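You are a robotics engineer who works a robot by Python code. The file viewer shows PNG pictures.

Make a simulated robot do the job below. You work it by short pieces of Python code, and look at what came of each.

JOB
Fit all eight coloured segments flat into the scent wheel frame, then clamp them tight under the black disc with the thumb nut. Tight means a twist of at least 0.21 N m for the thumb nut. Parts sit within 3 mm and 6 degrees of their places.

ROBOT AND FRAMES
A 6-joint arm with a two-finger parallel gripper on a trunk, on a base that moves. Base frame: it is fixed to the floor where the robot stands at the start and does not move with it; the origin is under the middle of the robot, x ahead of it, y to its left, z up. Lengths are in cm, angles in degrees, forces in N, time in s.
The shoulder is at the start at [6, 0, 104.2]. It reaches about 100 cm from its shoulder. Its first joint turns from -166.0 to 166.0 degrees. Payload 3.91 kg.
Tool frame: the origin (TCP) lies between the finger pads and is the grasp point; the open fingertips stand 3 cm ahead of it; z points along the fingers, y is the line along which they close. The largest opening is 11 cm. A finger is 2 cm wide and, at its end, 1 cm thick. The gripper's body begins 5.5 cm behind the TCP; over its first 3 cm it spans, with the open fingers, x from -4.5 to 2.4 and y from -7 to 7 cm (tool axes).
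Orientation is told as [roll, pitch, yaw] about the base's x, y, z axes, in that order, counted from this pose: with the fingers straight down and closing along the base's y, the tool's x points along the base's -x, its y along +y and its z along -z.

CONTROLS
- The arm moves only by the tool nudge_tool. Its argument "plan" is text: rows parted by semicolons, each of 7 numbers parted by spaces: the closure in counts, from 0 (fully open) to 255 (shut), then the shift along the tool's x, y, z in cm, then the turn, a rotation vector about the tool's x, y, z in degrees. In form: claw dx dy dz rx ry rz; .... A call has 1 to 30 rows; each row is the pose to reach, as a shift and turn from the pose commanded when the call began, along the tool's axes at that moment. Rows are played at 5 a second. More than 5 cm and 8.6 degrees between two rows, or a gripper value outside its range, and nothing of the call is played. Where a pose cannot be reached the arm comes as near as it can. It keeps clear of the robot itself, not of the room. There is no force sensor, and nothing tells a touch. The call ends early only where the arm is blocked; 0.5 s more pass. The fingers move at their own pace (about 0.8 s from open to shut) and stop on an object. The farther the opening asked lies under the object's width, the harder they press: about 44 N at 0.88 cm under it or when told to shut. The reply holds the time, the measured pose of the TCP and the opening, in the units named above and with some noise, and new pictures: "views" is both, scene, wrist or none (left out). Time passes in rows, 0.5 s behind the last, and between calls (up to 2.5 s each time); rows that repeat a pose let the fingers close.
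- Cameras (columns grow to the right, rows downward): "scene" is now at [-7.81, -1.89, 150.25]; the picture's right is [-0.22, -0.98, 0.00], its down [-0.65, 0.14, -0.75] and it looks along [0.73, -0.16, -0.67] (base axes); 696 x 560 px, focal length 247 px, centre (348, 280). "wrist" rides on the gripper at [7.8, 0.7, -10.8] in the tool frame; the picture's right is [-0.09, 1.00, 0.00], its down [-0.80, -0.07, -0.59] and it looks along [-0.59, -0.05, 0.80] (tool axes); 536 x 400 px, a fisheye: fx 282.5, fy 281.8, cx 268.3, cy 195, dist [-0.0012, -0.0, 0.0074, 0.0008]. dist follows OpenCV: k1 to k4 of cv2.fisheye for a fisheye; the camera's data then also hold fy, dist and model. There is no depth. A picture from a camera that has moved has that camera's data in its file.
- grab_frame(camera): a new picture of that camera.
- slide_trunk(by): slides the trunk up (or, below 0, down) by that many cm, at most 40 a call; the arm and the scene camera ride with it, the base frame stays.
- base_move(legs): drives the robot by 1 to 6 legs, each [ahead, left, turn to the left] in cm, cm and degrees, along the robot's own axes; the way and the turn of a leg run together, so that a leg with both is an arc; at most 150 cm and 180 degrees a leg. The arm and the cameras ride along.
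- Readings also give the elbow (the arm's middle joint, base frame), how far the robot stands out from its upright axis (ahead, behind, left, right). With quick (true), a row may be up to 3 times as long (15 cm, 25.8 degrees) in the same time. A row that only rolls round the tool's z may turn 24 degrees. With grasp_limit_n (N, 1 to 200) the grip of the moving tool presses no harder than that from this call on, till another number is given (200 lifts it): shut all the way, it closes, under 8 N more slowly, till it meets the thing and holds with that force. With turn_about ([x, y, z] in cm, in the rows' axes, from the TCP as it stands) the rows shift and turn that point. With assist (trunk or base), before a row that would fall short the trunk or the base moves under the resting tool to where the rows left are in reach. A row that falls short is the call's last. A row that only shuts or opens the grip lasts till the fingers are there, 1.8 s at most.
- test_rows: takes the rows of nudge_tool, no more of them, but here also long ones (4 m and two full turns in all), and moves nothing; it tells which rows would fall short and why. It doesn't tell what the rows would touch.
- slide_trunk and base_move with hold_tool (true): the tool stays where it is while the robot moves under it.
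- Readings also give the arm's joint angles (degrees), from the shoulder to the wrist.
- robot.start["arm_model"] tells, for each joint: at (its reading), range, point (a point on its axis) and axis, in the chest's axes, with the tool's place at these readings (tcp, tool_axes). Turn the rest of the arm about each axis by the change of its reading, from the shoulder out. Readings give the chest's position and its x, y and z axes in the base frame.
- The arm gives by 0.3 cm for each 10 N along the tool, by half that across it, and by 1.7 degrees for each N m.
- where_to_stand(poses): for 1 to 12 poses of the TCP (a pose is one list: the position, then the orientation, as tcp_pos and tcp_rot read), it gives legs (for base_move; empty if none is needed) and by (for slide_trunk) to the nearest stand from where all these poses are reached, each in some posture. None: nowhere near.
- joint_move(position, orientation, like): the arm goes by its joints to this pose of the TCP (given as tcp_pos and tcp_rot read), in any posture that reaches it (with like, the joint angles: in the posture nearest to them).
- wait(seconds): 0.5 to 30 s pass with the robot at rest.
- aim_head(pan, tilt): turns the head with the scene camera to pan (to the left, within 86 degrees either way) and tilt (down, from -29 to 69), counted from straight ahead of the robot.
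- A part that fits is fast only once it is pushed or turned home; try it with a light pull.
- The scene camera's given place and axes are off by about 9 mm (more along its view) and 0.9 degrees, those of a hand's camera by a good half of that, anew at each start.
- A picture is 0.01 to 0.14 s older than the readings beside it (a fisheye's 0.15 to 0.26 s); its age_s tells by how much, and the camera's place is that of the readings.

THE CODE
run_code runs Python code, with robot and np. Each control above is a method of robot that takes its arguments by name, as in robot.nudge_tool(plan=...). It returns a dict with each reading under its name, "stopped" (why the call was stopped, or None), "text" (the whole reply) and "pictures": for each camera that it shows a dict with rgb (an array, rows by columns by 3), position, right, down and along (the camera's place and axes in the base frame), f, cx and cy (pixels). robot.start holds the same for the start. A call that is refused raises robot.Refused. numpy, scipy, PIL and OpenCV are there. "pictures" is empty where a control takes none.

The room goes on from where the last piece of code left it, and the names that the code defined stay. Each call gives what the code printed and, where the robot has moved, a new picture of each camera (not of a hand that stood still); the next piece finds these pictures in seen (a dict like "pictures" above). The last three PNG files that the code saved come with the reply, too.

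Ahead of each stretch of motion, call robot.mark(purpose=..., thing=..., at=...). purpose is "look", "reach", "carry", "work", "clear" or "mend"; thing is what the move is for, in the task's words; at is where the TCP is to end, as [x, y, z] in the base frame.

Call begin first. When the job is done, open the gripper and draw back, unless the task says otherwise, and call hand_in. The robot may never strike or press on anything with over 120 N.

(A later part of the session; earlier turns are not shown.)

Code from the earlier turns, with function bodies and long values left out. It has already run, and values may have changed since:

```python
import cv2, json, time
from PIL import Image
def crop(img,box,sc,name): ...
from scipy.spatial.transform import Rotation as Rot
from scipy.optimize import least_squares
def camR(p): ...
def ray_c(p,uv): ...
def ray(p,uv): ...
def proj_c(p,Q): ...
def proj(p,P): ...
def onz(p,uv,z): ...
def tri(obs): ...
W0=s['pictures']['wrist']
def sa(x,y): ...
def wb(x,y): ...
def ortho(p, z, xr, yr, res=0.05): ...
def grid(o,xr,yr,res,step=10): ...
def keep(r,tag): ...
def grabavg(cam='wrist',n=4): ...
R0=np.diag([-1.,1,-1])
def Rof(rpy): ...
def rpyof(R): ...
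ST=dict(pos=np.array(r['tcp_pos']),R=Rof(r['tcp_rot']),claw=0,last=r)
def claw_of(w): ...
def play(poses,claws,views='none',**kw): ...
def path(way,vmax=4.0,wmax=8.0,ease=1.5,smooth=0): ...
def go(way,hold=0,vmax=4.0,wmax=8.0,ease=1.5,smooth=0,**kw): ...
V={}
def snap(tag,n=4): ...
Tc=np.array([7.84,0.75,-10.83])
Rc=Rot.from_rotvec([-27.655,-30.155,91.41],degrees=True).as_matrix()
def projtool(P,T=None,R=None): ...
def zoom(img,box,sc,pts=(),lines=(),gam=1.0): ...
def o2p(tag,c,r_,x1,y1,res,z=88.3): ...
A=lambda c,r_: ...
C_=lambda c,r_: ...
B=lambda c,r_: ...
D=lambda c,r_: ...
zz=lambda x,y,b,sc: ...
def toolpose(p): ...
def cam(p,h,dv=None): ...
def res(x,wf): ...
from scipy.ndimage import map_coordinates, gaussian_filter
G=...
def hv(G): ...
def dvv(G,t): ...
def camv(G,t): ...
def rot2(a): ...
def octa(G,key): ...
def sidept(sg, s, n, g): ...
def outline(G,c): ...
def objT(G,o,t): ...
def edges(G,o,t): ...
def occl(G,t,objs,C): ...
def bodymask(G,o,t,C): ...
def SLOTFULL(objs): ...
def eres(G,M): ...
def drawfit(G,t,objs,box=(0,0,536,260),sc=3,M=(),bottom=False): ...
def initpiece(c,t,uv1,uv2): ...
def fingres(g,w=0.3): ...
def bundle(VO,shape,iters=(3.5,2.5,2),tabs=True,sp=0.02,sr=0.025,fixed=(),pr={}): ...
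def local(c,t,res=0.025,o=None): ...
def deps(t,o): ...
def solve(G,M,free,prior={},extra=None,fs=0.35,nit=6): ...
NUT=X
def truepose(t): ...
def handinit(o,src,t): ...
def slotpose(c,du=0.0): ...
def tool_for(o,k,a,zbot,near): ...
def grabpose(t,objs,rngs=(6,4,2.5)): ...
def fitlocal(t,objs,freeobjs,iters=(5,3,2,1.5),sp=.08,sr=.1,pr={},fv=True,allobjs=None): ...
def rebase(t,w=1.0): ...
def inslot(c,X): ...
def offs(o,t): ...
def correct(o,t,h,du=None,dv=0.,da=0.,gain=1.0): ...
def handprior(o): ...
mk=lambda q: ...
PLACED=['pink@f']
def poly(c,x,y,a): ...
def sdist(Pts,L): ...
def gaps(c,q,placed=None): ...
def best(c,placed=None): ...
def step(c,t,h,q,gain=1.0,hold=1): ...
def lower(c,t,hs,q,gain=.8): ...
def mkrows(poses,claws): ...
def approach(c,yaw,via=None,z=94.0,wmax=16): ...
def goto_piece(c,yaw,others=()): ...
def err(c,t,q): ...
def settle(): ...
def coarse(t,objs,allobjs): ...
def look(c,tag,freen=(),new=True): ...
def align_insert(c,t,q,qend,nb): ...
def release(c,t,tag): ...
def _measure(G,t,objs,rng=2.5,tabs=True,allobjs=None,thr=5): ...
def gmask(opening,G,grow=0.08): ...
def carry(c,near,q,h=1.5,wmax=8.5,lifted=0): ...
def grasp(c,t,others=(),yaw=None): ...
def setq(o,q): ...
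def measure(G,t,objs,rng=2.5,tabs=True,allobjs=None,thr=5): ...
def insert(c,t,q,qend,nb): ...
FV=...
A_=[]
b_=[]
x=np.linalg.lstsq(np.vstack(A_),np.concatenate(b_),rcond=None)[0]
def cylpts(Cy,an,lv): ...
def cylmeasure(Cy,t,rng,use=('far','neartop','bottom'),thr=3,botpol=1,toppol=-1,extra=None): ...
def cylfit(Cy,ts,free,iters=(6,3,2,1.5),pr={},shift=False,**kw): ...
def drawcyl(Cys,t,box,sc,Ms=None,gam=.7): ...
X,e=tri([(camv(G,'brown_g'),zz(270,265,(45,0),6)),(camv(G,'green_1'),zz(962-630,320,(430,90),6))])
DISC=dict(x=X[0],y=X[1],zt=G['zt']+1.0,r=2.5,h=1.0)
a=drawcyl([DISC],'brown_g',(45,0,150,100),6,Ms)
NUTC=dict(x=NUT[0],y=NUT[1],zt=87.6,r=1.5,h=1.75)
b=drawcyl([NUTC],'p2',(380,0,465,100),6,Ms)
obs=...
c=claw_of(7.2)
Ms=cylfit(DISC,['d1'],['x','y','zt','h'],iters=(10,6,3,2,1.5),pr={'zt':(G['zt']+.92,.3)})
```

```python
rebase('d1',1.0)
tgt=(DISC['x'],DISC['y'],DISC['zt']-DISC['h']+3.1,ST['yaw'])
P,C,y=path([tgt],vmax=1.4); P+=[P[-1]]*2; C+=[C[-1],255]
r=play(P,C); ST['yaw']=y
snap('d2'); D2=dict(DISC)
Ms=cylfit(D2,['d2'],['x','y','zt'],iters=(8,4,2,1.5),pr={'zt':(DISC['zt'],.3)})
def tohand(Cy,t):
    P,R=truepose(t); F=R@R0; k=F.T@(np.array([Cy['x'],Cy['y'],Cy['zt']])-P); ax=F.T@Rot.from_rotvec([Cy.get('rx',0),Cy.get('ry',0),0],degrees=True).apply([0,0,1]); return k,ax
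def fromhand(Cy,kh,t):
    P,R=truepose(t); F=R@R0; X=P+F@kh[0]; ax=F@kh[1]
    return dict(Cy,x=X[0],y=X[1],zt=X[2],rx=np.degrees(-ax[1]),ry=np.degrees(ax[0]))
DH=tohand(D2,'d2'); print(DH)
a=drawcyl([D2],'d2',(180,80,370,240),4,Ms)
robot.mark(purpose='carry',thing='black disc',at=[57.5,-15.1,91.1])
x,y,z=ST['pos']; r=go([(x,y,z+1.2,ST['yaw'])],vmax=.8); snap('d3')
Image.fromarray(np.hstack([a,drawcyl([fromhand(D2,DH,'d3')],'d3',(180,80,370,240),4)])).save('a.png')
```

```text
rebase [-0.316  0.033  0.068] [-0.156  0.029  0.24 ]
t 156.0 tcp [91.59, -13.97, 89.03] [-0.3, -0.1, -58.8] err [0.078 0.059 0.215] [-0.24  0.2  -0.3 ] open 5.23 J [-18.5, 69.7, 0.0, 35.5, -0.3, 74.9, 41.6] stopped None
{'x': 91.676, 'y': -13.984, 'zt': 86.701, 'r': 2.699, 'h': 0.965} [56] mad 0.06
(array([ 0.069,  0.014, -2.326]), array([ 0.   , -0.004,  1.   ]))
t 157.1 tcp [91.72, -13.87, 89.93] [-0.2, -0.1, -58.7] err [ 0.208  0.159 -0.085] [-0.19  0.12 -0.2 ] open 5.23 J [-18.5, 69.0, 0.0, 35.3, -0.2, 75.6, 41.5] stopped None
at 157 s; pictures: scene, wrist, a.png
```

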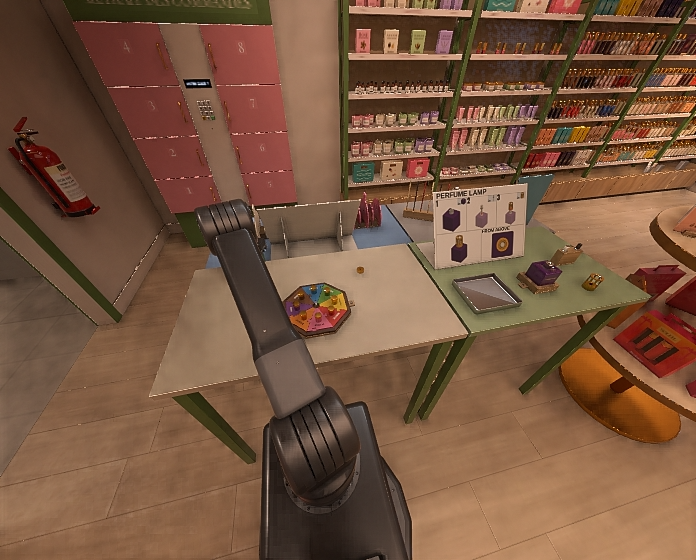

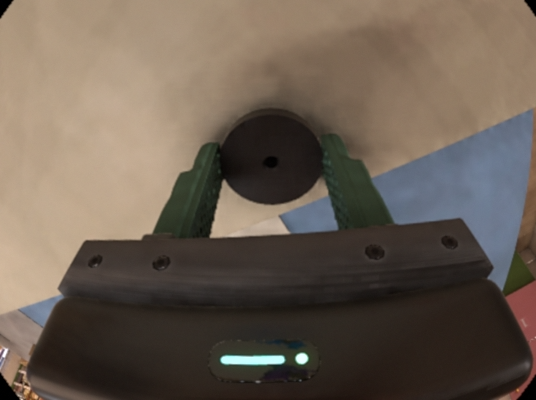

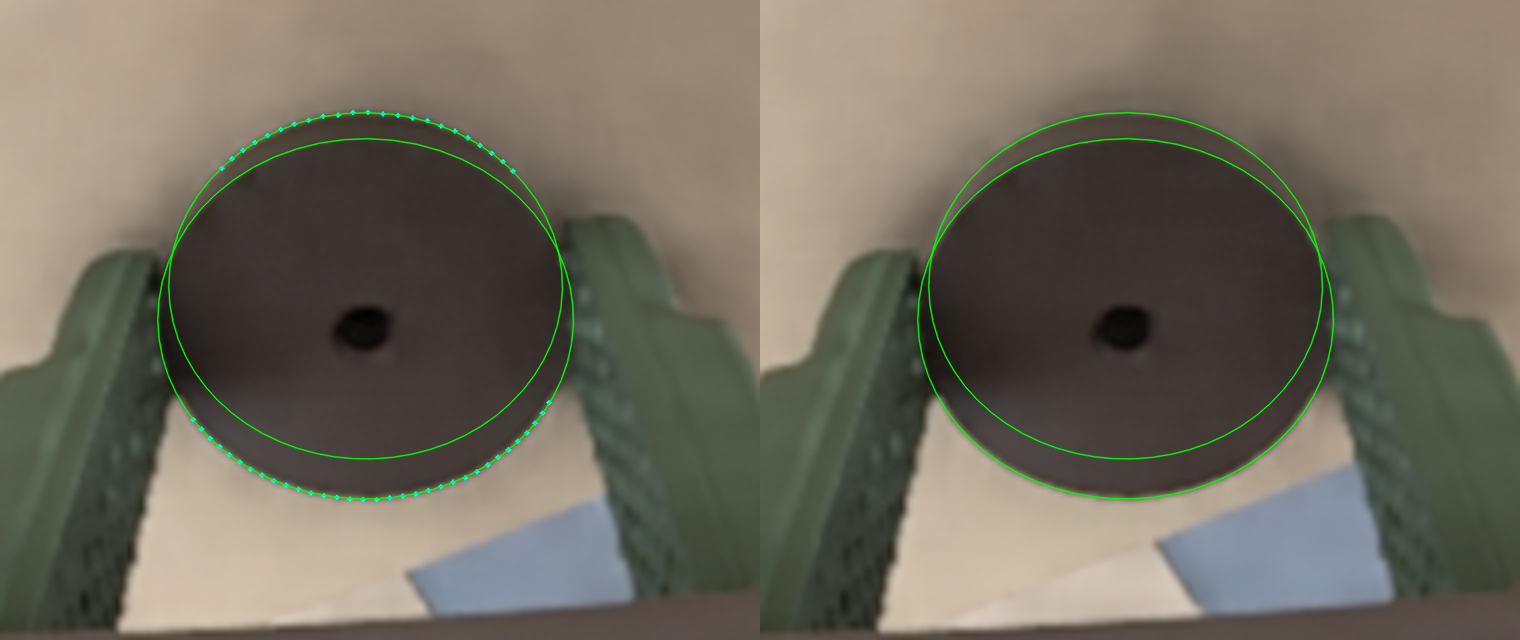

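```python
XM={}
_occl=occl
def occl(G,t,objs,C):
    m=_occl(G,t,objs,C); an=np.linspace(0,2*np.pi,40)
    for Cy in XM.get(t,[]):
        Cy=Cy(t) if callable(Cy) else Cy
        uv=proj(C,np.vstack([cylpts(dict(Cy,r=Cy['r']+.2),an,0*an+l) for l in(0,1)]))
        cv2.fillConvexPoly(m,cv2.convexHull(np.round(uv).astype(np.int32)),1)
    return m
def wheelview(t,cyls,free=()):
    XM[t]=cyls; coarse(t,['frame']+PLACED,None)
    pr={n+k:(G[n+k],sd/.3) for n in free for k,sd in(('_x',.04),('_y',.04),('_a',.4))}
    return fitlocal(t,['frame']+PLACED,list(free),sp=.12,sr=.12,pr=pr,iters=(3,2,1.5))
STUD=np.array([G['fx'],G['fy'],90.23]); ZTOP=G['zfl']+G['th']
yw=ST['yaw']; xy=STUD[:2]-rot2(yw)@DH[0][:2]; zh=STUD[2]+.45+D2['h']-DH[0][2]
x,y,z=ST['pos']
r=go([(x-.8,y,z+3.3,yw),(x-5,y-.2,95.4,yw),(xy[0]+2,xy[1],95.2,yw),(xy[0],xy[1],zh,yw)],vmax=3.2,ease=2.5,smooth=1); settle()
snap('d4'); M=wheelview('d4',[lambda t:fromhand(D2,DH,t)],[p for p in PLACED if p!='brown@f'])
Dn=fromhand(D2,DH,'d4'); print('disc - stud',Dn['x']-STUD[0],Dn['y']-STUD[1],Dn['zt']-Dn['h']-STUD[2])
Image.fromarray(drawfit(G,'d4',['frame']+PLACED,(100,0,460,250),4,M)).save('a.png')
Image.fromarray(drawcyl([Dn],'d4',(180,80,370,240),4)).save('b.png')
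```

```text
t 161.2 tcp [57.77, -14.7, 93.98] [0.0, 0.0, -58.9] err [0.334 0.319 0.01 ] [ 0.   0.  -0.4] open 5.23 J [-3.7, 34.1, 0.0, 98.6, -0.2, 47.1, 26.8] stopped None
t 161.7 [57.77, -14.69, 93.98] [0.0, 0.0, -58.9] 5.23
d4 [('frame', 150, 0.09), ('pink@f', 70, 0.06), ('red@f', 86, 0.17), ('yellow@f', 43, 0.07), ('blue@f', 10, 0.09), ('purple@f', 114, 0.1), ('orange@f', 102, 0.14)] dv [-0.006  0.002  0.038 -0.131 -0.021  0.046]
  pink@f [52.356, -11.317, 143.949]
  red@f [51.192, -16.081, 188.534]
  yellow@f [53.681, -20.173, 233.583]
  green@f [58.381, -21.401, 278.745]
  blue@f [62.662, -18.86, 324.198]
  purple@f [61.237, -9.991, 414.226]
  orange@f [56.426, -8.842, 458.925]
disc - stud 0.31975332935670764 0.3014548674296105 0.47412481504503035
at 162 s; pictures: scene, wrist, a.png, b.png
```

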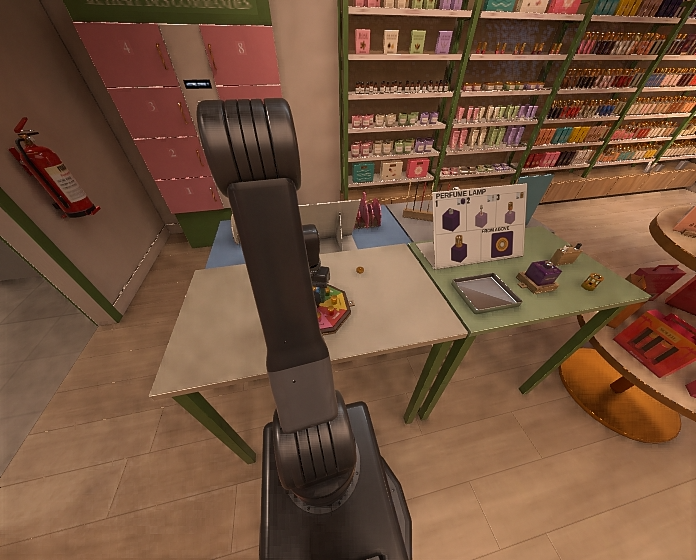

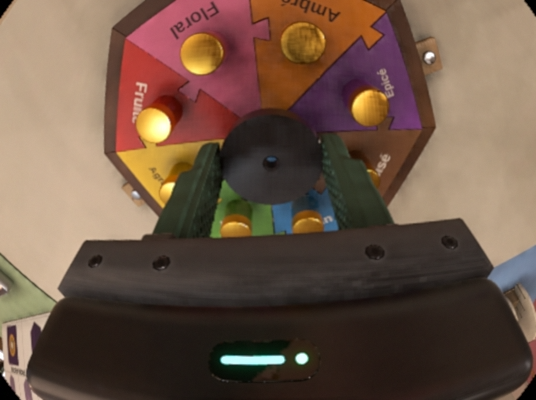

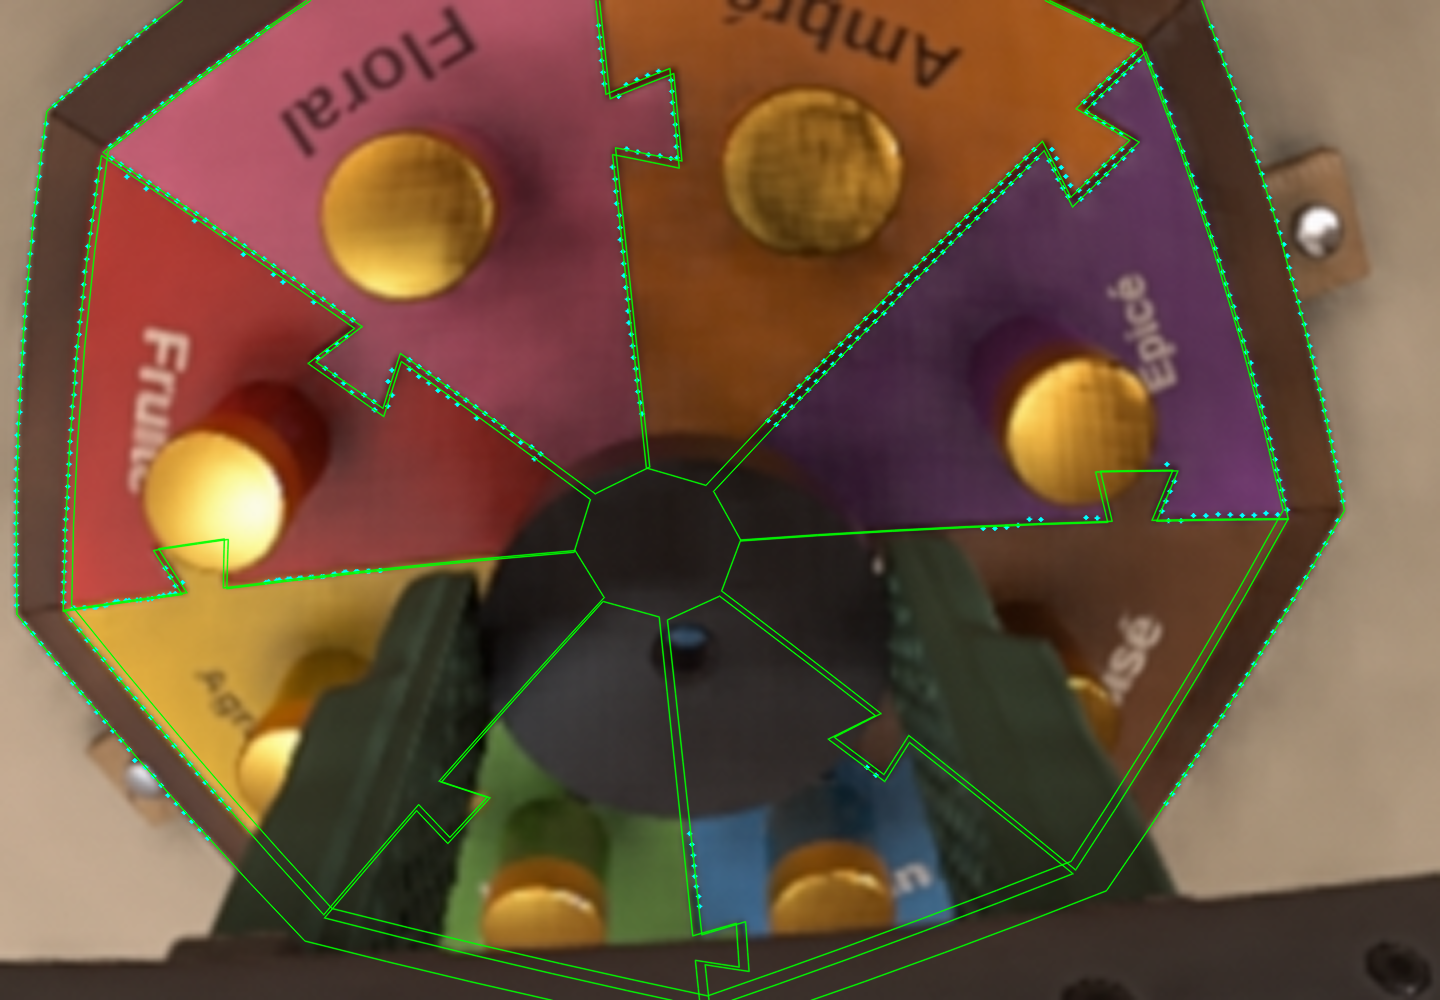

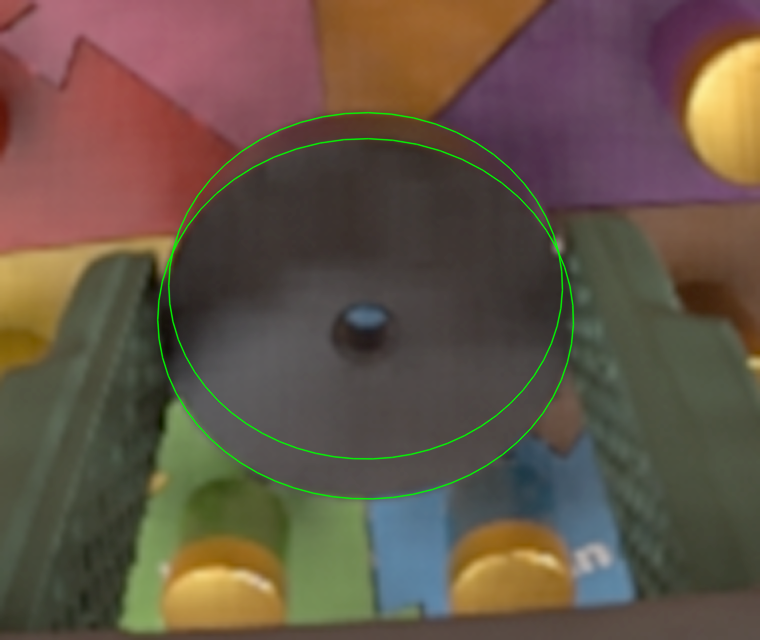

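```python
def cyloff(Cy,kh,t):
    Dn=fromhand(Cy,kh,t); d=np.array([Dn['x']-STUD[0],Dn['y']-STUD[1],Dn['zt']-Dn['h']-STUD[2]]); print('off stud',d); return d
def nudge(ds,claw=255):
    x,y,z=ST['pos']; return play([mk((x+d[0],y+d[1],z+d[2],ST['yaw'])) for d in ds],[claw]*len(ds))
d=cyloff(D2,DH,'d4')
nudge([(-d[0],-d[1],.22-d[2])]); settle()
snap('d5'); M=wheelview('d5',[lambda t:fromhand(D2,DH,t)]); d=cyloff(D2,DH,'d5')
```

```text
off stud [0.32  0.301 0.474]
t 162.4 tcp [57.49, -14.96, 93.71] [0.0, 0.0, -58.9] err [ 0.374  0.36  -0.006] [ 0.   0.  -0.4] open 5.23 J [-3.1, 34.4, 0.0, 98.9, -0.2, 46.6, 26.2] stopped None
t 162.9 [57.33, -15.03, 93.71] [0.0, 0.0, -58.8] 5.23
d5 [('frame', 148, 0.1), ('pink@f', 75, 0.07), ('red@f', 94, 0.17), ('yellow@f', 41, 0.09), ('blue@f', 9, 0.16), ('purple@f', 117, 0.12), ('orange@f', 94, 0.15)] dv [-0.031  0.083 -0.013 -0.193 -0.004  0.013]
off stud [-0.033 -0.036  0.127]
at 163 s; pictures: scene, wrist
```

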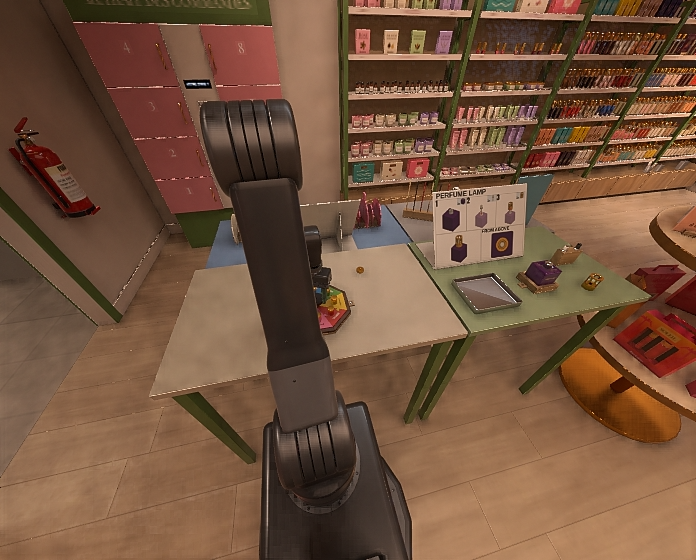

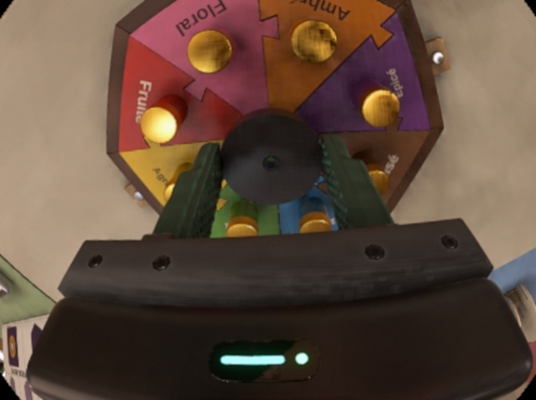

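```python
nudge([(-d[0]*.6,-d[1]*.6,-.2),(-d[0]*.6,-d[1]*.6,-.45),(-d[0]*.6,-d[1]*.6,-.7)]); settle()
snap('d6'); M=wheelview('d6',[lambda t:fromhand(D2,DH,t)]); d=cyloff(D2,DH,'d6')
Image.fromarray(drawcyl([fromhand(D2,DH,'d6')],'d6',(200,90,350,220),6)).save('b.png')
```

```text
t 163.7 tcp [57.33, -14.99, 92.9] [0.0, 0.1, -58.8] err [ 0.194  0.309 -0.116] [ 0.09  0.05 -0.3 ] open 5.23 J [-3.0, 35.2, 0.0, 99.1, -0.1, 45.7, 26.0] stopped None
t 164.2 [57.32, -14.99, 92.9] [0.0, 0.0, -58.8] 5.23
d6 [('frame', 154, 0.11), ('pink@f', 78, 0.05), ('red@f', 94, 0.19), ('yellow@f', 39, 0.08), ('blue@f', 11, 0.13), ('purple@f', 122, 0.11), ('orange@f', 95, 0.14)] dv [-0.001 -0.004  0.05  -0.166 -0.09  -0.009]
off stud [-0.035 -0.042 -0.528]
at 164 s; pictures: scene, wrist, b.png
```

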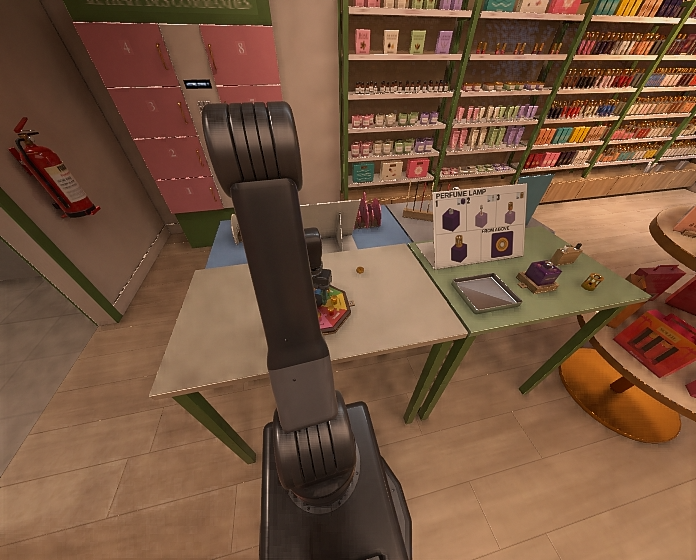

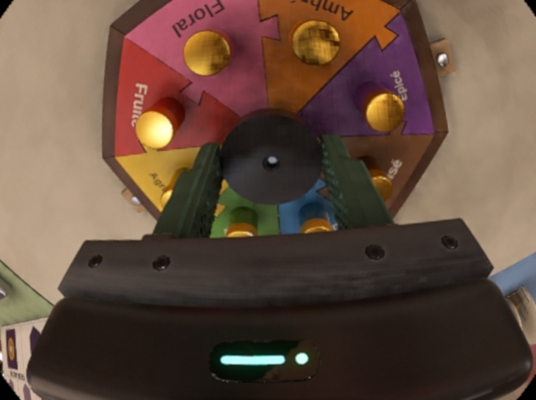

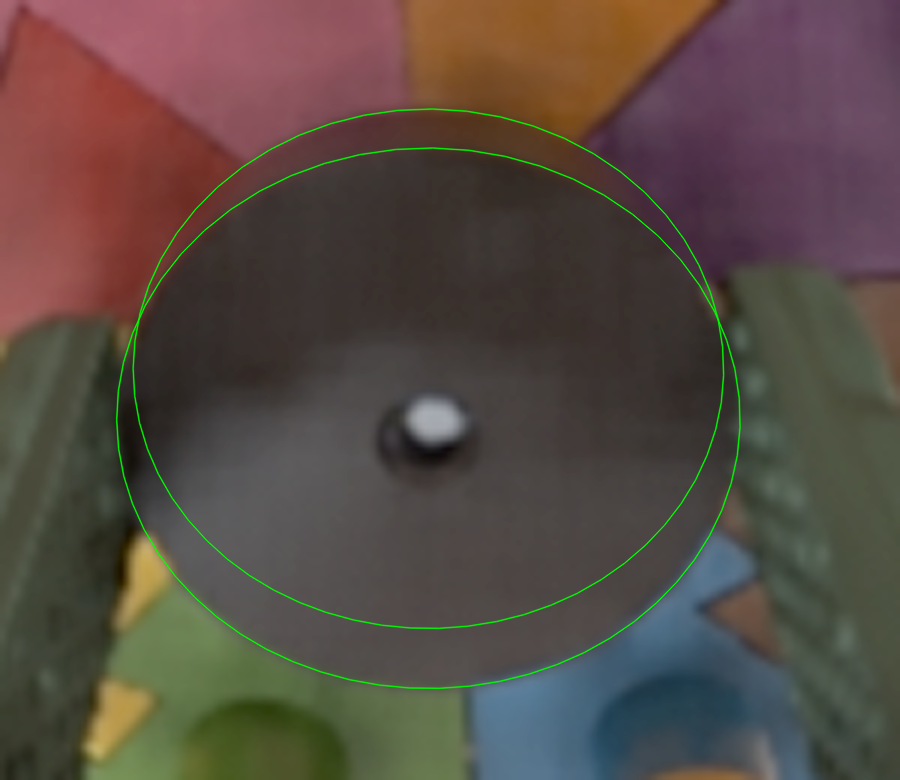

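```python
dz=ZTOP-STUD[2]-d[2]+.03
nudge([(-d[0]*.7,-d[1]*.7,dz*f) for f in(.25,.55,.85,1)])
x,y,z=ST['pos']
robot.mark(purpose='clear',thing='black disc',at=[round(x,2),round(y,2),round(z+4.4,2)])
nudge([(0,0,0),(0,0,0),(0,0,1),(0,0,3),(0,0,4.2),(0,0,4.4),(0,0,4.4)],claw_of(6.4)) if False else None
P=[mk((x,y,z+h,ST['yaw'])) for h in(0,0,1,3,4.2,4.4,4.4)]
r=play(P,[255]+[claw_of(6.4)]*6)
snap('d7'); DP=dict(x=STUD[0],y=STUD[1],zt=ZTOP+D2['h'],r=D2['r'],h=D2['h'])
M=wheelview('d7',[DP])
Ms=cylfit(DP,['d7'],['x','y','zt'],iters=(4,2,1.5),use=('far','bottom'),botpol=0)
Image.fromarray(drawcyl([DP],'d7',(180,40,370,220),5,Ms)).save('b.png')
```

```text
t 165.3 tcp [57.43, -15.0, 91.27] [0.1, 0.0, -58.8] err [ 0.27   0.27  -0.012] [ 0.05 -0.09 -0.3 ] open 5.23 J [-3.0, 37.2, 0.0, 99.7, -0.1, 42.9, 26.1] stopped None
t 167.2 tcp [57.35, -15.1, 95.75] [0.0, 0.0, -58.8] err [0.19  0.17  0.068] [ 0.   0.  -0.3] open 6.38 J [-3.0, 32.3, 0.0, 98.0, -0.2, 49.6, 26.1] stopped None
d7 [('frame', 131, 0.09), ('pink@f', 67, 0.06), ('red@f', 92, 0.16), ('yellow@f', 67, 0.14), ('green@f', 26, 0.16), ('blue@f', 44, 0.16), ('purple@f', 117, 0.15), ('orange@f', 80, 0.16)] dv [ 0.074  0.03  -0.004 -0.281 -0.085 -0.085]
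{'x': 57.463, 'y': -15.088, 'zt': 88.907, 'r': 2.699, 'h': 0.965} [67] mad 0.08
at 167 s; pictures: scene, wrist, b.png
```

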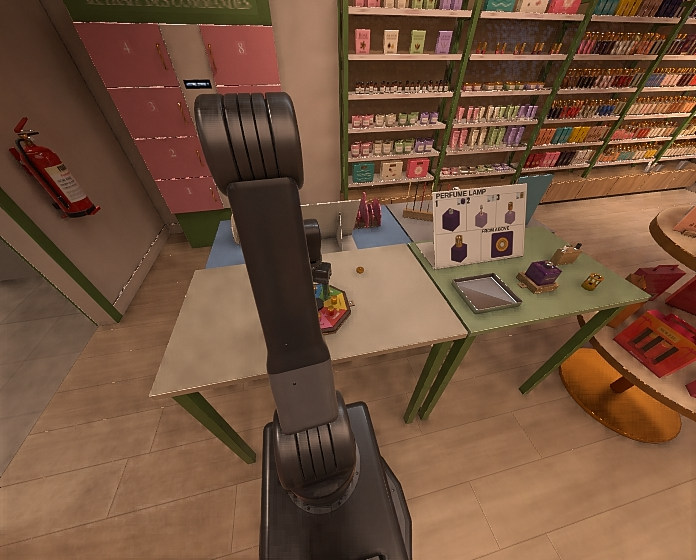

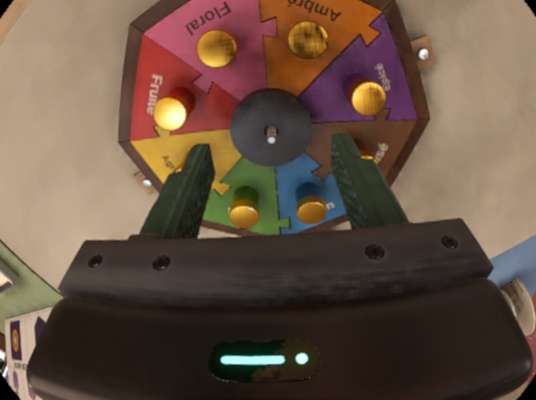

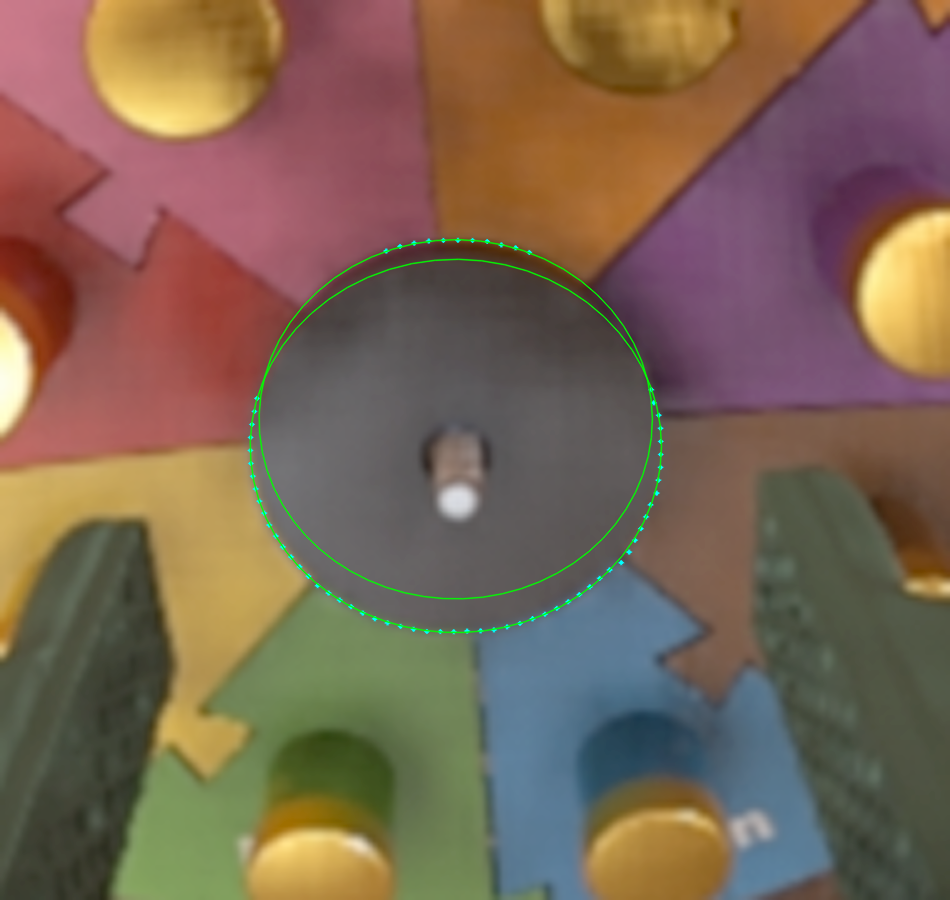

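```python
print('stud tip',onz(camv(G,'d7'),[zz(457,499,(180,40),5)],90.23))
for k in list(NUTC):
    if k not in('x','y','zt','r','h'): del NUTC[k]
rebase('d7',1.0)
robot.mark(purpose='reach',thing='thumb nut',at=[58.8,-40.5,89.3])
c=claw_of(4.8)
r=go([(NUTC['x']-.3,NUTC['y']+3,95.2,32,c),(NUTC['x'],NUTC['y'],92.3,38,c)],smooth=1.5,ease=2,wmax=8.5); settle()
snap('t1'); N1=dict(NUTC)
Ms=cylfit(N1,['t1'],['x','y','zt'],iters=(10,6,3,2,1.5),pr={'zt':(NUTC['zt'],.3)},toppol=0)
Image.fromarray(np.hstack([drawcyl([N1],'t1',(225,90,325,190),7,Ms),zoom(V['t1']['rgb'],(225,90,325,190),7)])).save('a.png')
print(truepose('t1')[0])
```

```text
stud tip [[ 57.477 -15.078  90.23 ]]
rebase [ 0.208  0.342 -0.021] [-0.259 -0.032 -0.349]
t 171.4 tcp [59.02, -40.69, 92.28] [0.1, 0.0, 38.3] err [ 0.19  -0.183 -0.02 ] [0.08 0.06 0.3 ] open 4.85 J [16.2, 56.5, 0.0, 57.4, 0.1, 66.1, -90.2] stopped None
t 171.9 [59.03, -40.72, 92.23] [0.1, 0.0, 38.3] 4.85
{'x': 58.934, 'y': -40.446, 'zt': 87.604, 'r': 1.496, 'h': 1.126} [101] mad 0.16
[ 59.166 -40.582  92.424]
at 172 s; pictures: scene, wrist, a.png
```

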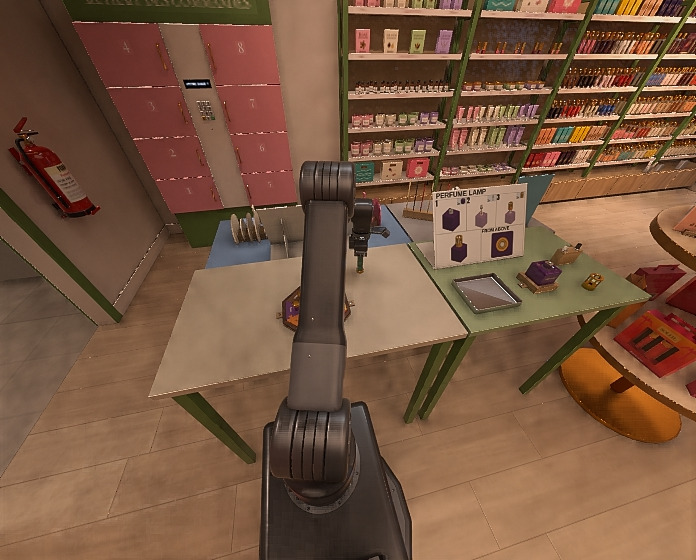

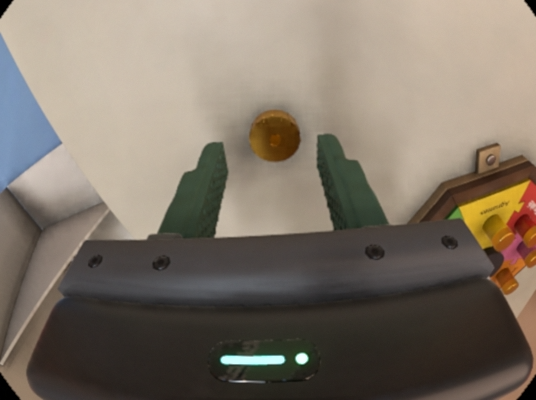

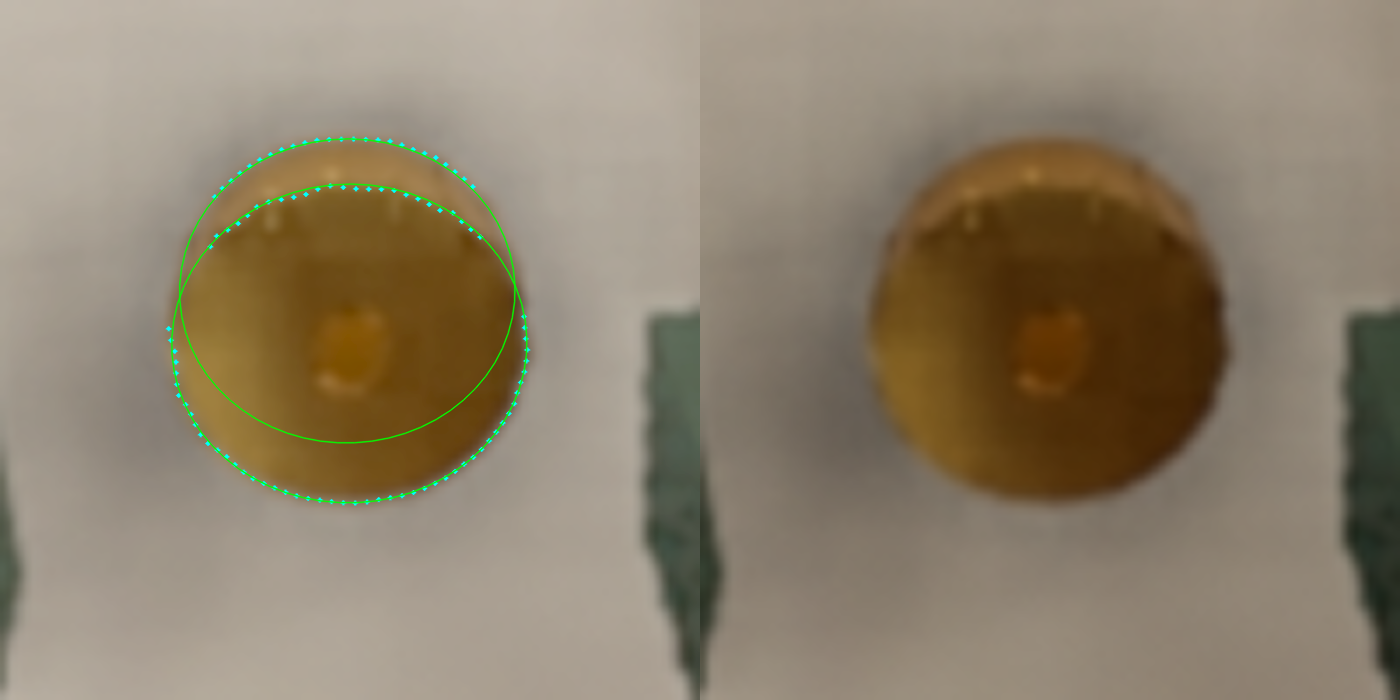

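```python
rebase('t1',1.0)
r=go([(N1['x'],N1['y'],N1['zt']+1.68,ST['yaw'])],vmax=1.4); settle()
snap('t2'); N2=dict(N1)
Ms=cylfit(N2,['t2'],['x','y','zt'],iters=(8,5,3,2,1.5),pr={'zt':(NUTC['zt'],.2)},toppol=0)
print(tohand(N2,'t2'),truepose('t2')[0])
Image.fromarray(np.hstack([drawcyl([N2],'t2',(220,110,320,210),7,Ms),zoom(V['t2']['rgb'],(220,110,320,210),7)])).save('a.png')
```

```text
rebase [ 0.335 -0.075  0.124] [ 0.097 -0.059  0.207]
t 173.0 tcp [58.84, -40.44, 89.28] [0.1, 0.0, 38.3] err [-0.094  0.006 -0.004] [0.08 0.06 0.3 ] open 4.85 J [16.2, 58.4, 0.0, 59.3, 0.1, 62.3, -90.3] stopped None
t 173.5 [58.83, -40.44, 89.29] [0.1, 0.0, 38.3] 4.85
{'x': 58.931, 'y': -40.381, 'zt': 87.577, 'r': 1.496, 'h': 1.126} [112] mad 0.17
(array([ 0.015, -0.126, -1.707]), array([0.002, 0.002, 1.   ])) [ 58.841 -40.296  89.284]
at 174 s; pictures: scene, wrist, a.png
```

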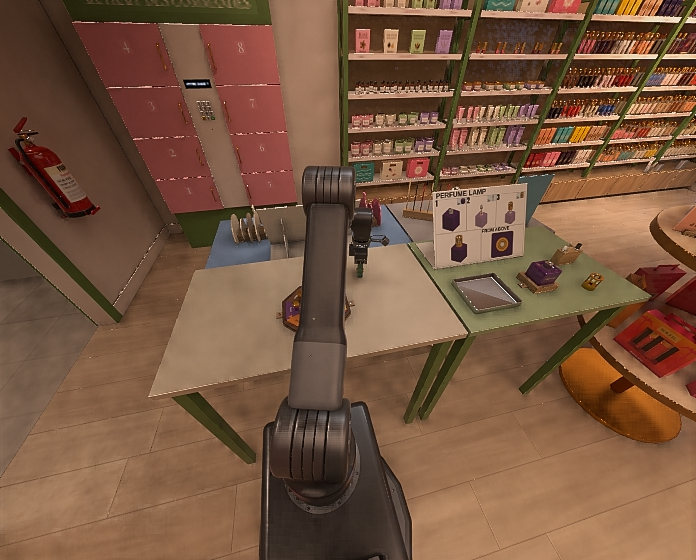

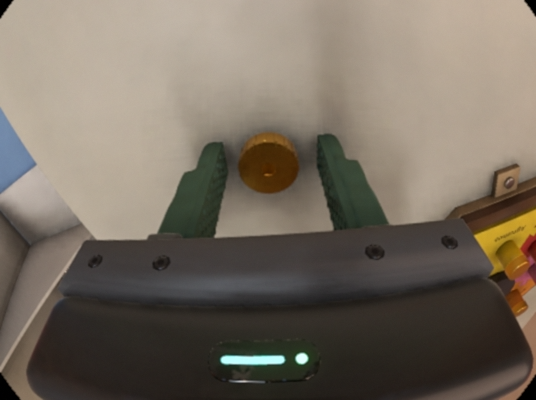

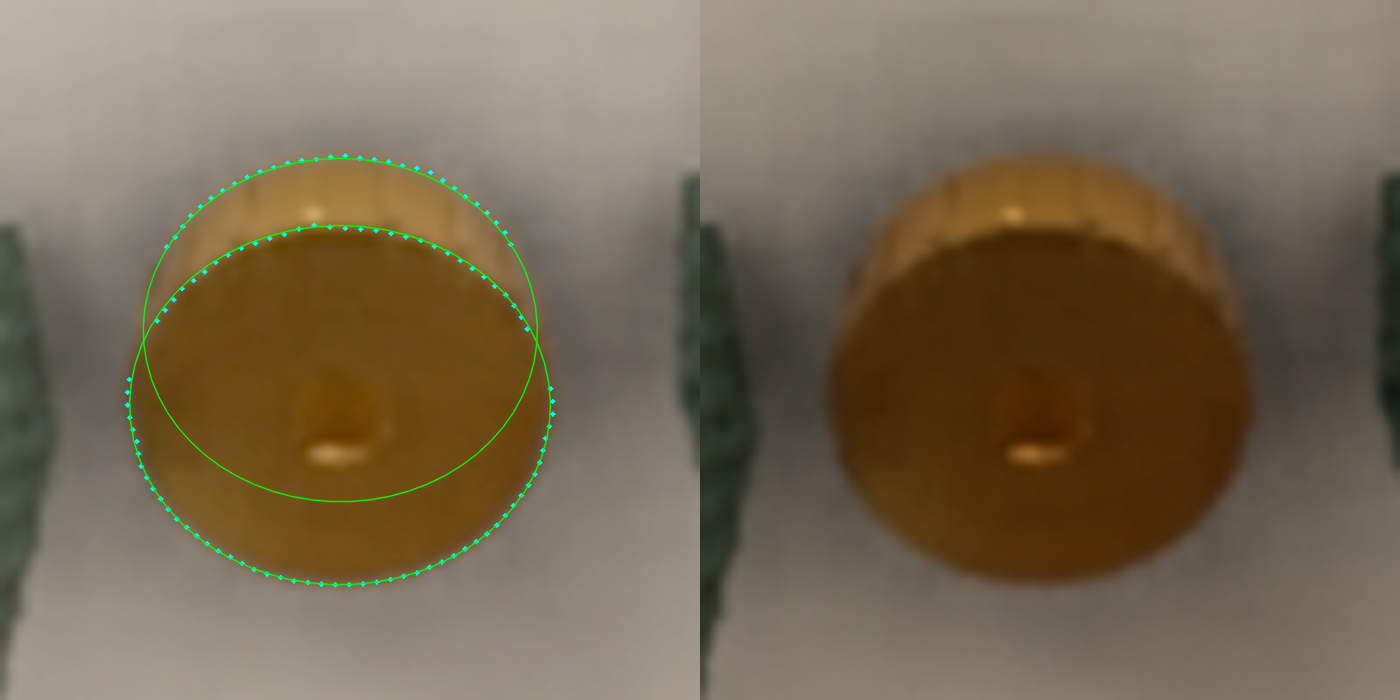

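```python
r=nudge([(0,0,0)],255); settle() if r['opening']>3.1 else None
snap('t3'); N3=dict(N2)
Ms=cylfit(N3,['t3'],['x','y','zt'],iters=(5,3,2,1.5),pr={'zt':(N2['zt'],.05)},toppol=0)
NH=tohand(N3,'t3'); print(NH); NHT=1.77
a=drawcyl([N3],'t3',(220,110,320,210),6,Ms)
assert 2.6<ST['last']['opening']<3.15
yw=131.; xy=STUD[:2]-rot2(yw)@NH[0][:2]; zh=STUD[2]+.45+NHT-NH[0][2]
robot.mark(purpose='carry',thing='thumb nut',at=[round(xy[0],2),round(xy[1],2),round(zh-.6,2)])
x,y,z=ST['pos']; y0=ST['yaw']
r=go([(x,y,z+1.2,y0),(x,y+.8,z+4.4,y0+7),(x-.2,y+5,95.4,y0+22),(xy[0],xy[1]-1.5,95.3,yw-2),(xy[0],xy[1],zh,yw)],vmax=3.2,wmax=8.5,ease=2.5,smooth=1); settle()
snap('t4'); M=wheelview('t4',[lambda t:fromhand(N3,NH,t),DP],[p for p in PLACED if p!='brown@f'])
def nutoff(t):
    Dn=fromhand(N3,NH,t); d=np.array([Dn['x']-STUD[0],Dn['y']-STUD[1],Dn['zt']-NHT-STUD[2]]); print('nut base off stud tip',d,'tilt',round(Dn['rx'],2),round(Dn['ry'],2)); return d
d=nutoff('t4')
Image.fromarray(drawfit(G,'t4',['frame']+PLACED,(100,0,460,250),3.5,M)).save('a.png')
Image.fromarray(np.hstack([a,drawcyl([fromhand(N3,NH,'t4')],'t4',(220,110,320,210),6)])).save('b.png')
```

```text
t 174.5 tcp [58.84, -40.45, 89.3] [0.2, 0.0, 38.3] err [-0.094 -0.004  0.016] [0.16 0.12 0.3 ] open 2.85 J [16.2, 58.4, 0.0, 59.2, 0.1, 62.5, -90.4] stopped None
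{'x': 58.927, 'y': -40.219, 'zt': 87.585, 'r': 1.496, 'h': 1.126} [76] mad 0.19
(array([ 0.103,  0.013, -1.749]), array([0.002, 0.004, 1.   ]))
t 178.0 tcp [57.23, -15.24, 94.15] [-0.1, 0.1, 130.8] err [-0.331 -0.1   -0.049] [-0.01 -0.14 -0.2 ] open 2.85 J [-2.6, 34.0, 0.0, 98.6, 0.1, 47.3, -164.1] stopped None
t 178.5 [57.29, -15.21, 94.02] [0.0, 0.0, 130.9] 2.85
t4 [('frame', 164, 0.06), ('pink@f', 11, 0.11), ('red@f', 41, 0.12), ('yellow@f', 118, 0.08), ('green@f', 59, 0.03), ('blue@f', 69, 0.05), ('purple@f', 88, 0.11), ('orange@f', 30, 0.22)] dv [-0.104 -0.07   0.043 -0.191  0.13   0.065]
  pink@f [52.303, -11.321, 144.161]
  red@f [51.177, -15.968, 188.571]
  yellow@f [53.714, -20.171, 233.698]
  green@f [58.374, -21.365, 278.65]
  blue@f [62.697, -18.875, 324.21]
  purple@f [61.195, -9.955, 414.107]
  orange@f [56.428, -8.819, 458.424]
nut base off stud tip [-0.191 -0.057  0.343] tilt -0.18 -0.21
at 178 s; pictures: scene, wrist, a.png, b.png
```

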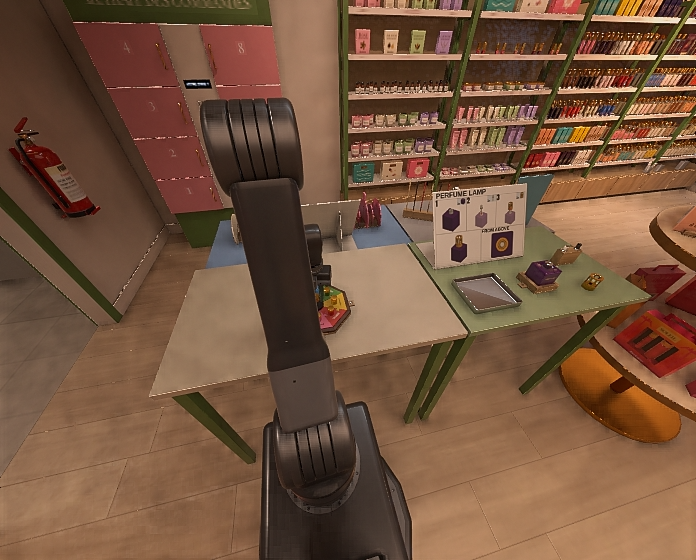

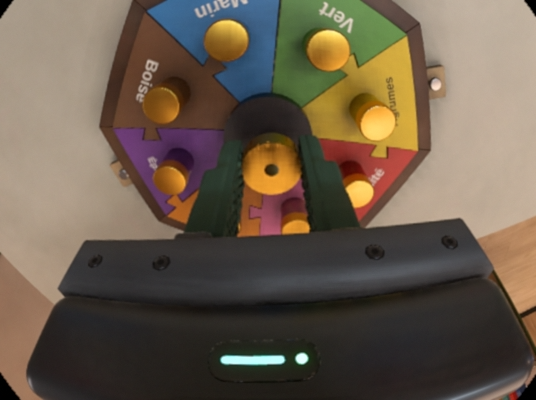

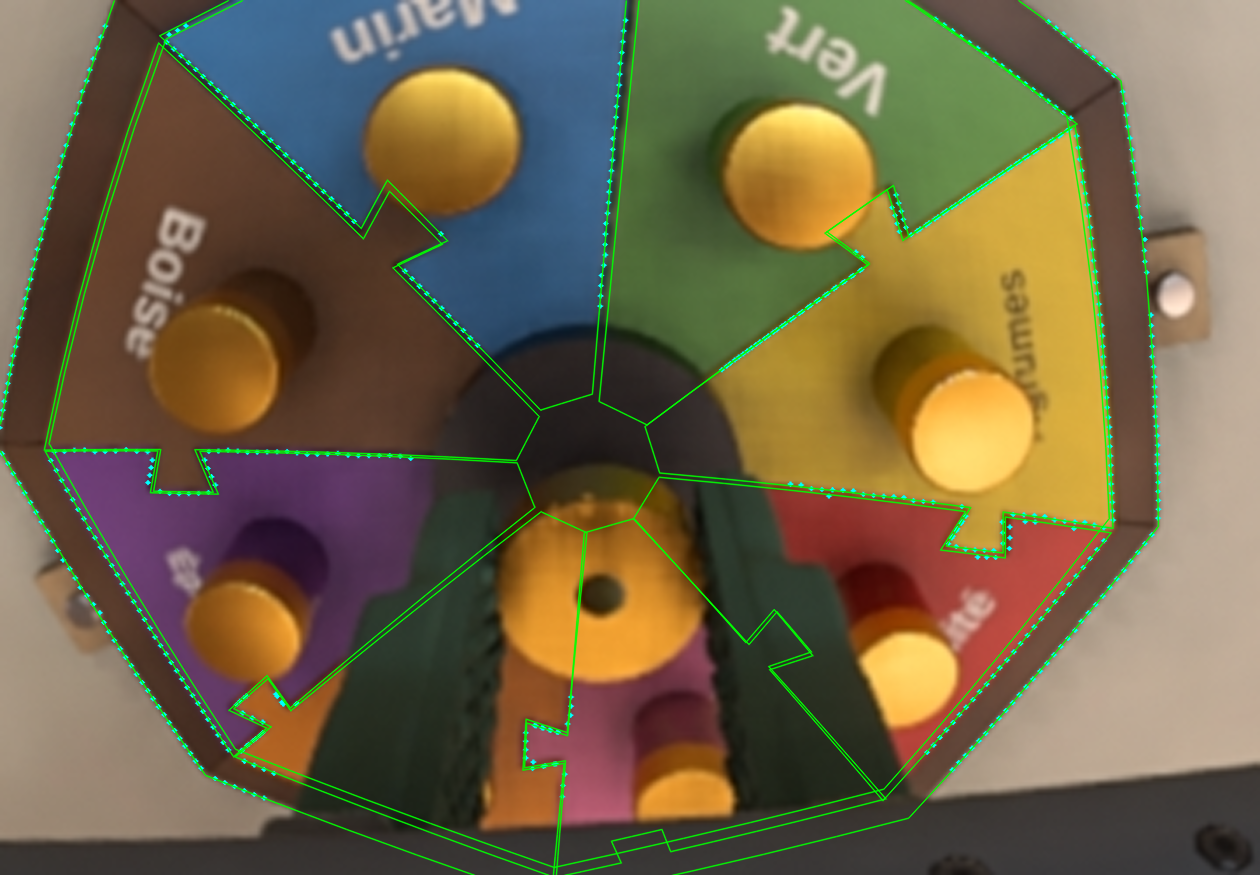

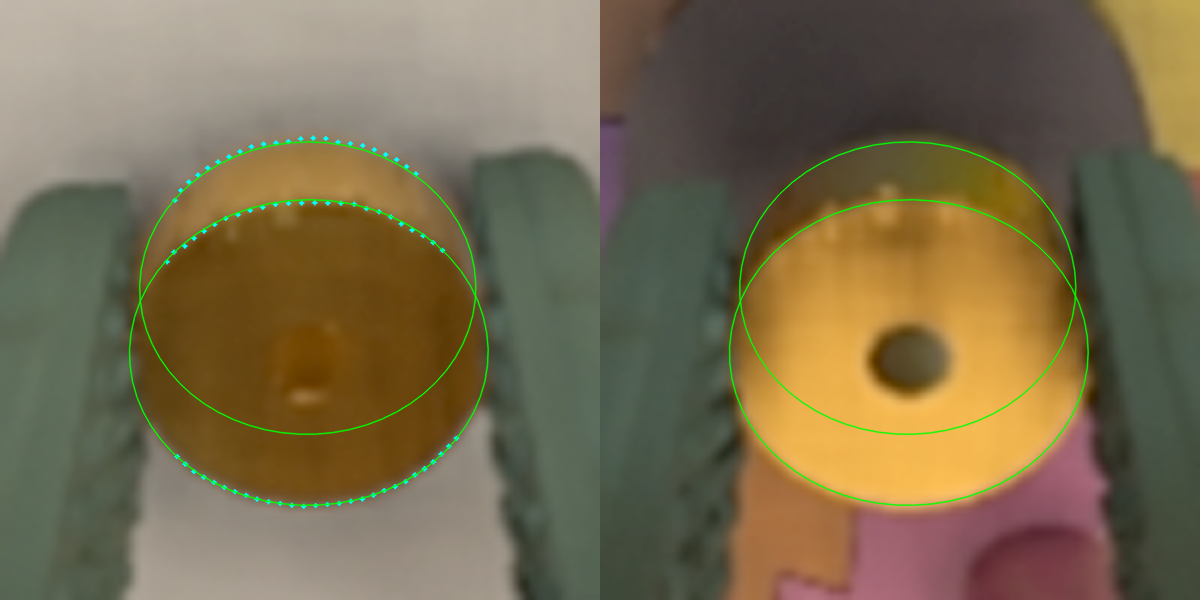

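```python
def handray(uv,zh):
    h=hv(G); T=Tc+h[:3]; R=Rot.from_rotvec(h[3:],degrees=True).as_matrix()@Rc
    d_=R@ray_c(W0,uv)[0]; X=T+d_*(-zh-T[2])/d_[2]; return R0@X
g=V['t4']['rgb'].astype(float)[160:180,260:283,0]; w=np.clip(np.percentile(g,70)-g-15,0,None); yy,xx=np.mgrid[160:180,260:283]; hc=((w*xx).sum()/w.sum(),(w*yy).sum()/w.sum())
print(hc,handray(hc,-1.72),handray(zz(309,360,(220,110),6),-1.72))
NH=(np.array([.07,.015,-1.72]),np.array([0,0,1.]))
d=nutoff('t4')
nudge([(-d[0],-d[1],.15-d[2])]); settle()
snap('t5'); M=wheelview('t5',[lambda t:fromhand(N3,NH,t),DP]); d=nutoff('t5')
```

```text
(np.float64(271.01649453524516), np.float64(168.73598716534644)) [ 0.032  0.02  -1.72 ] [ 0.082  0.019 -1.72 ]
nut base off stud tip [-0.171 -0.083  0.372] tilt -0.24 0.05
t 179.6 tcp [57.43, -15.18, 93.77] [0.0, 0.0, 130.9] err [-0.302 -0.124 -0.207] [ 0.   0.  -0.1] open 2.85 J [-2.7, 34.4, 0.0, 98.5, 0.0, 47.0, -164.0] stopped None
t 180.1 [57.43, -15.17, 93.77] [0.0, 0.0, 130.9] 2.85
t5 [('frame', 164, 0.06), ('pink@f', 11, 0.31), ('red@f', 38, 0.13), ('yellow@f', 118, 0.08), ('green@f', 61, 0.03), ('blue@f', 71, 0.05), ('purple@f', 84, 0.1), ('orange@f', 31, 0.18)] dv [ 0.013 -0.174 -0.067 -0.224  0.038  0.005]
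nut base off stud tip [-0.088 -0.131  0.092] tilt -0.21 0.01
at 180 s; pictures: scene, wrist
```

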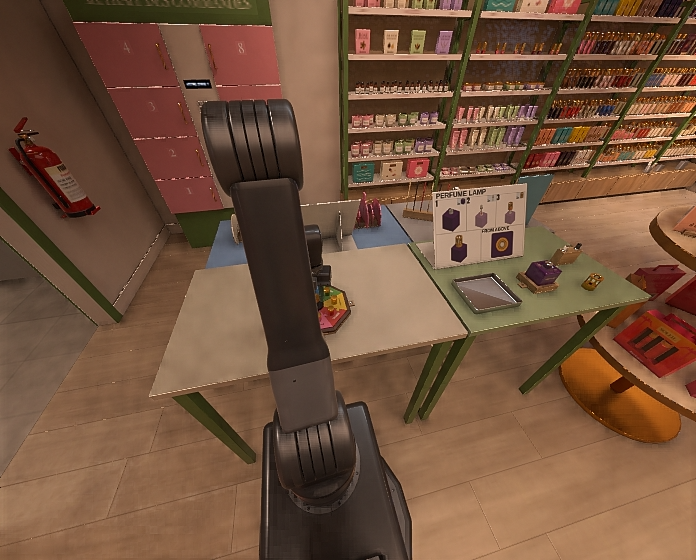

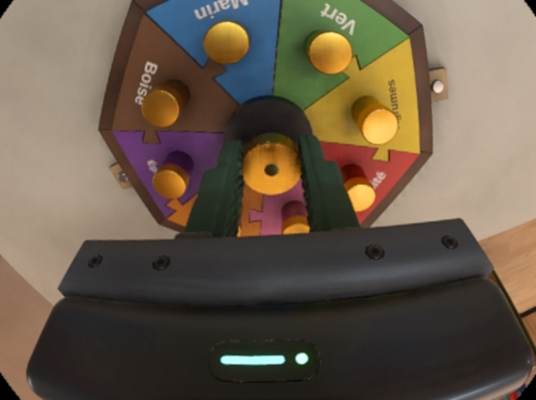

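```python
NH=(np.array([.055,.018,-1.72]),np.array([0,0,1.]))
d=nutoff('t5')
nudge([(-d[0],-d[1],0.02)]); settle()
snap('t6'); M=wheelview('t6',[lambda t:fromhand(N3,NH,t),DP]); d=nutoff('t6')
```

```text
nut base off stud tip [-0.081 -0.144  0.092] tilt -0.21 0.01
t 180.6 tcp [57.52, -15.03, 93.87] [0.0, 0.0, 130.8] err [-0.292 -0.118 -0.127] [ 0.   0.  -0.2] open 2.85 J [-3.1, 34.3, 0.0, 98.6, 0.0, 47.0, -163.6] stopped None
t 181.1 [57.52, -15.03, 93.87] [0.0, 0.0, 130.9] 2.85
t6 [('frame', 163, 0.07), ('pink@f', 12, 0.28), ('red@f', 43, 0.12), ('yellow@f', 120, 0.08), ('green@f', 60, 0.03), ('blue@f', 71, 0.06), ('purple@f', 88, 0.11), ('orange@f', 34, 0.19)] dv [ 0.187 -0.192 -0.181 -0.159  0.128 -0.002]
nut base off stud tip [0.02  0.082 0.105] tilt -0.23 0.05
at 181 s; pictures: scene, wrist
```

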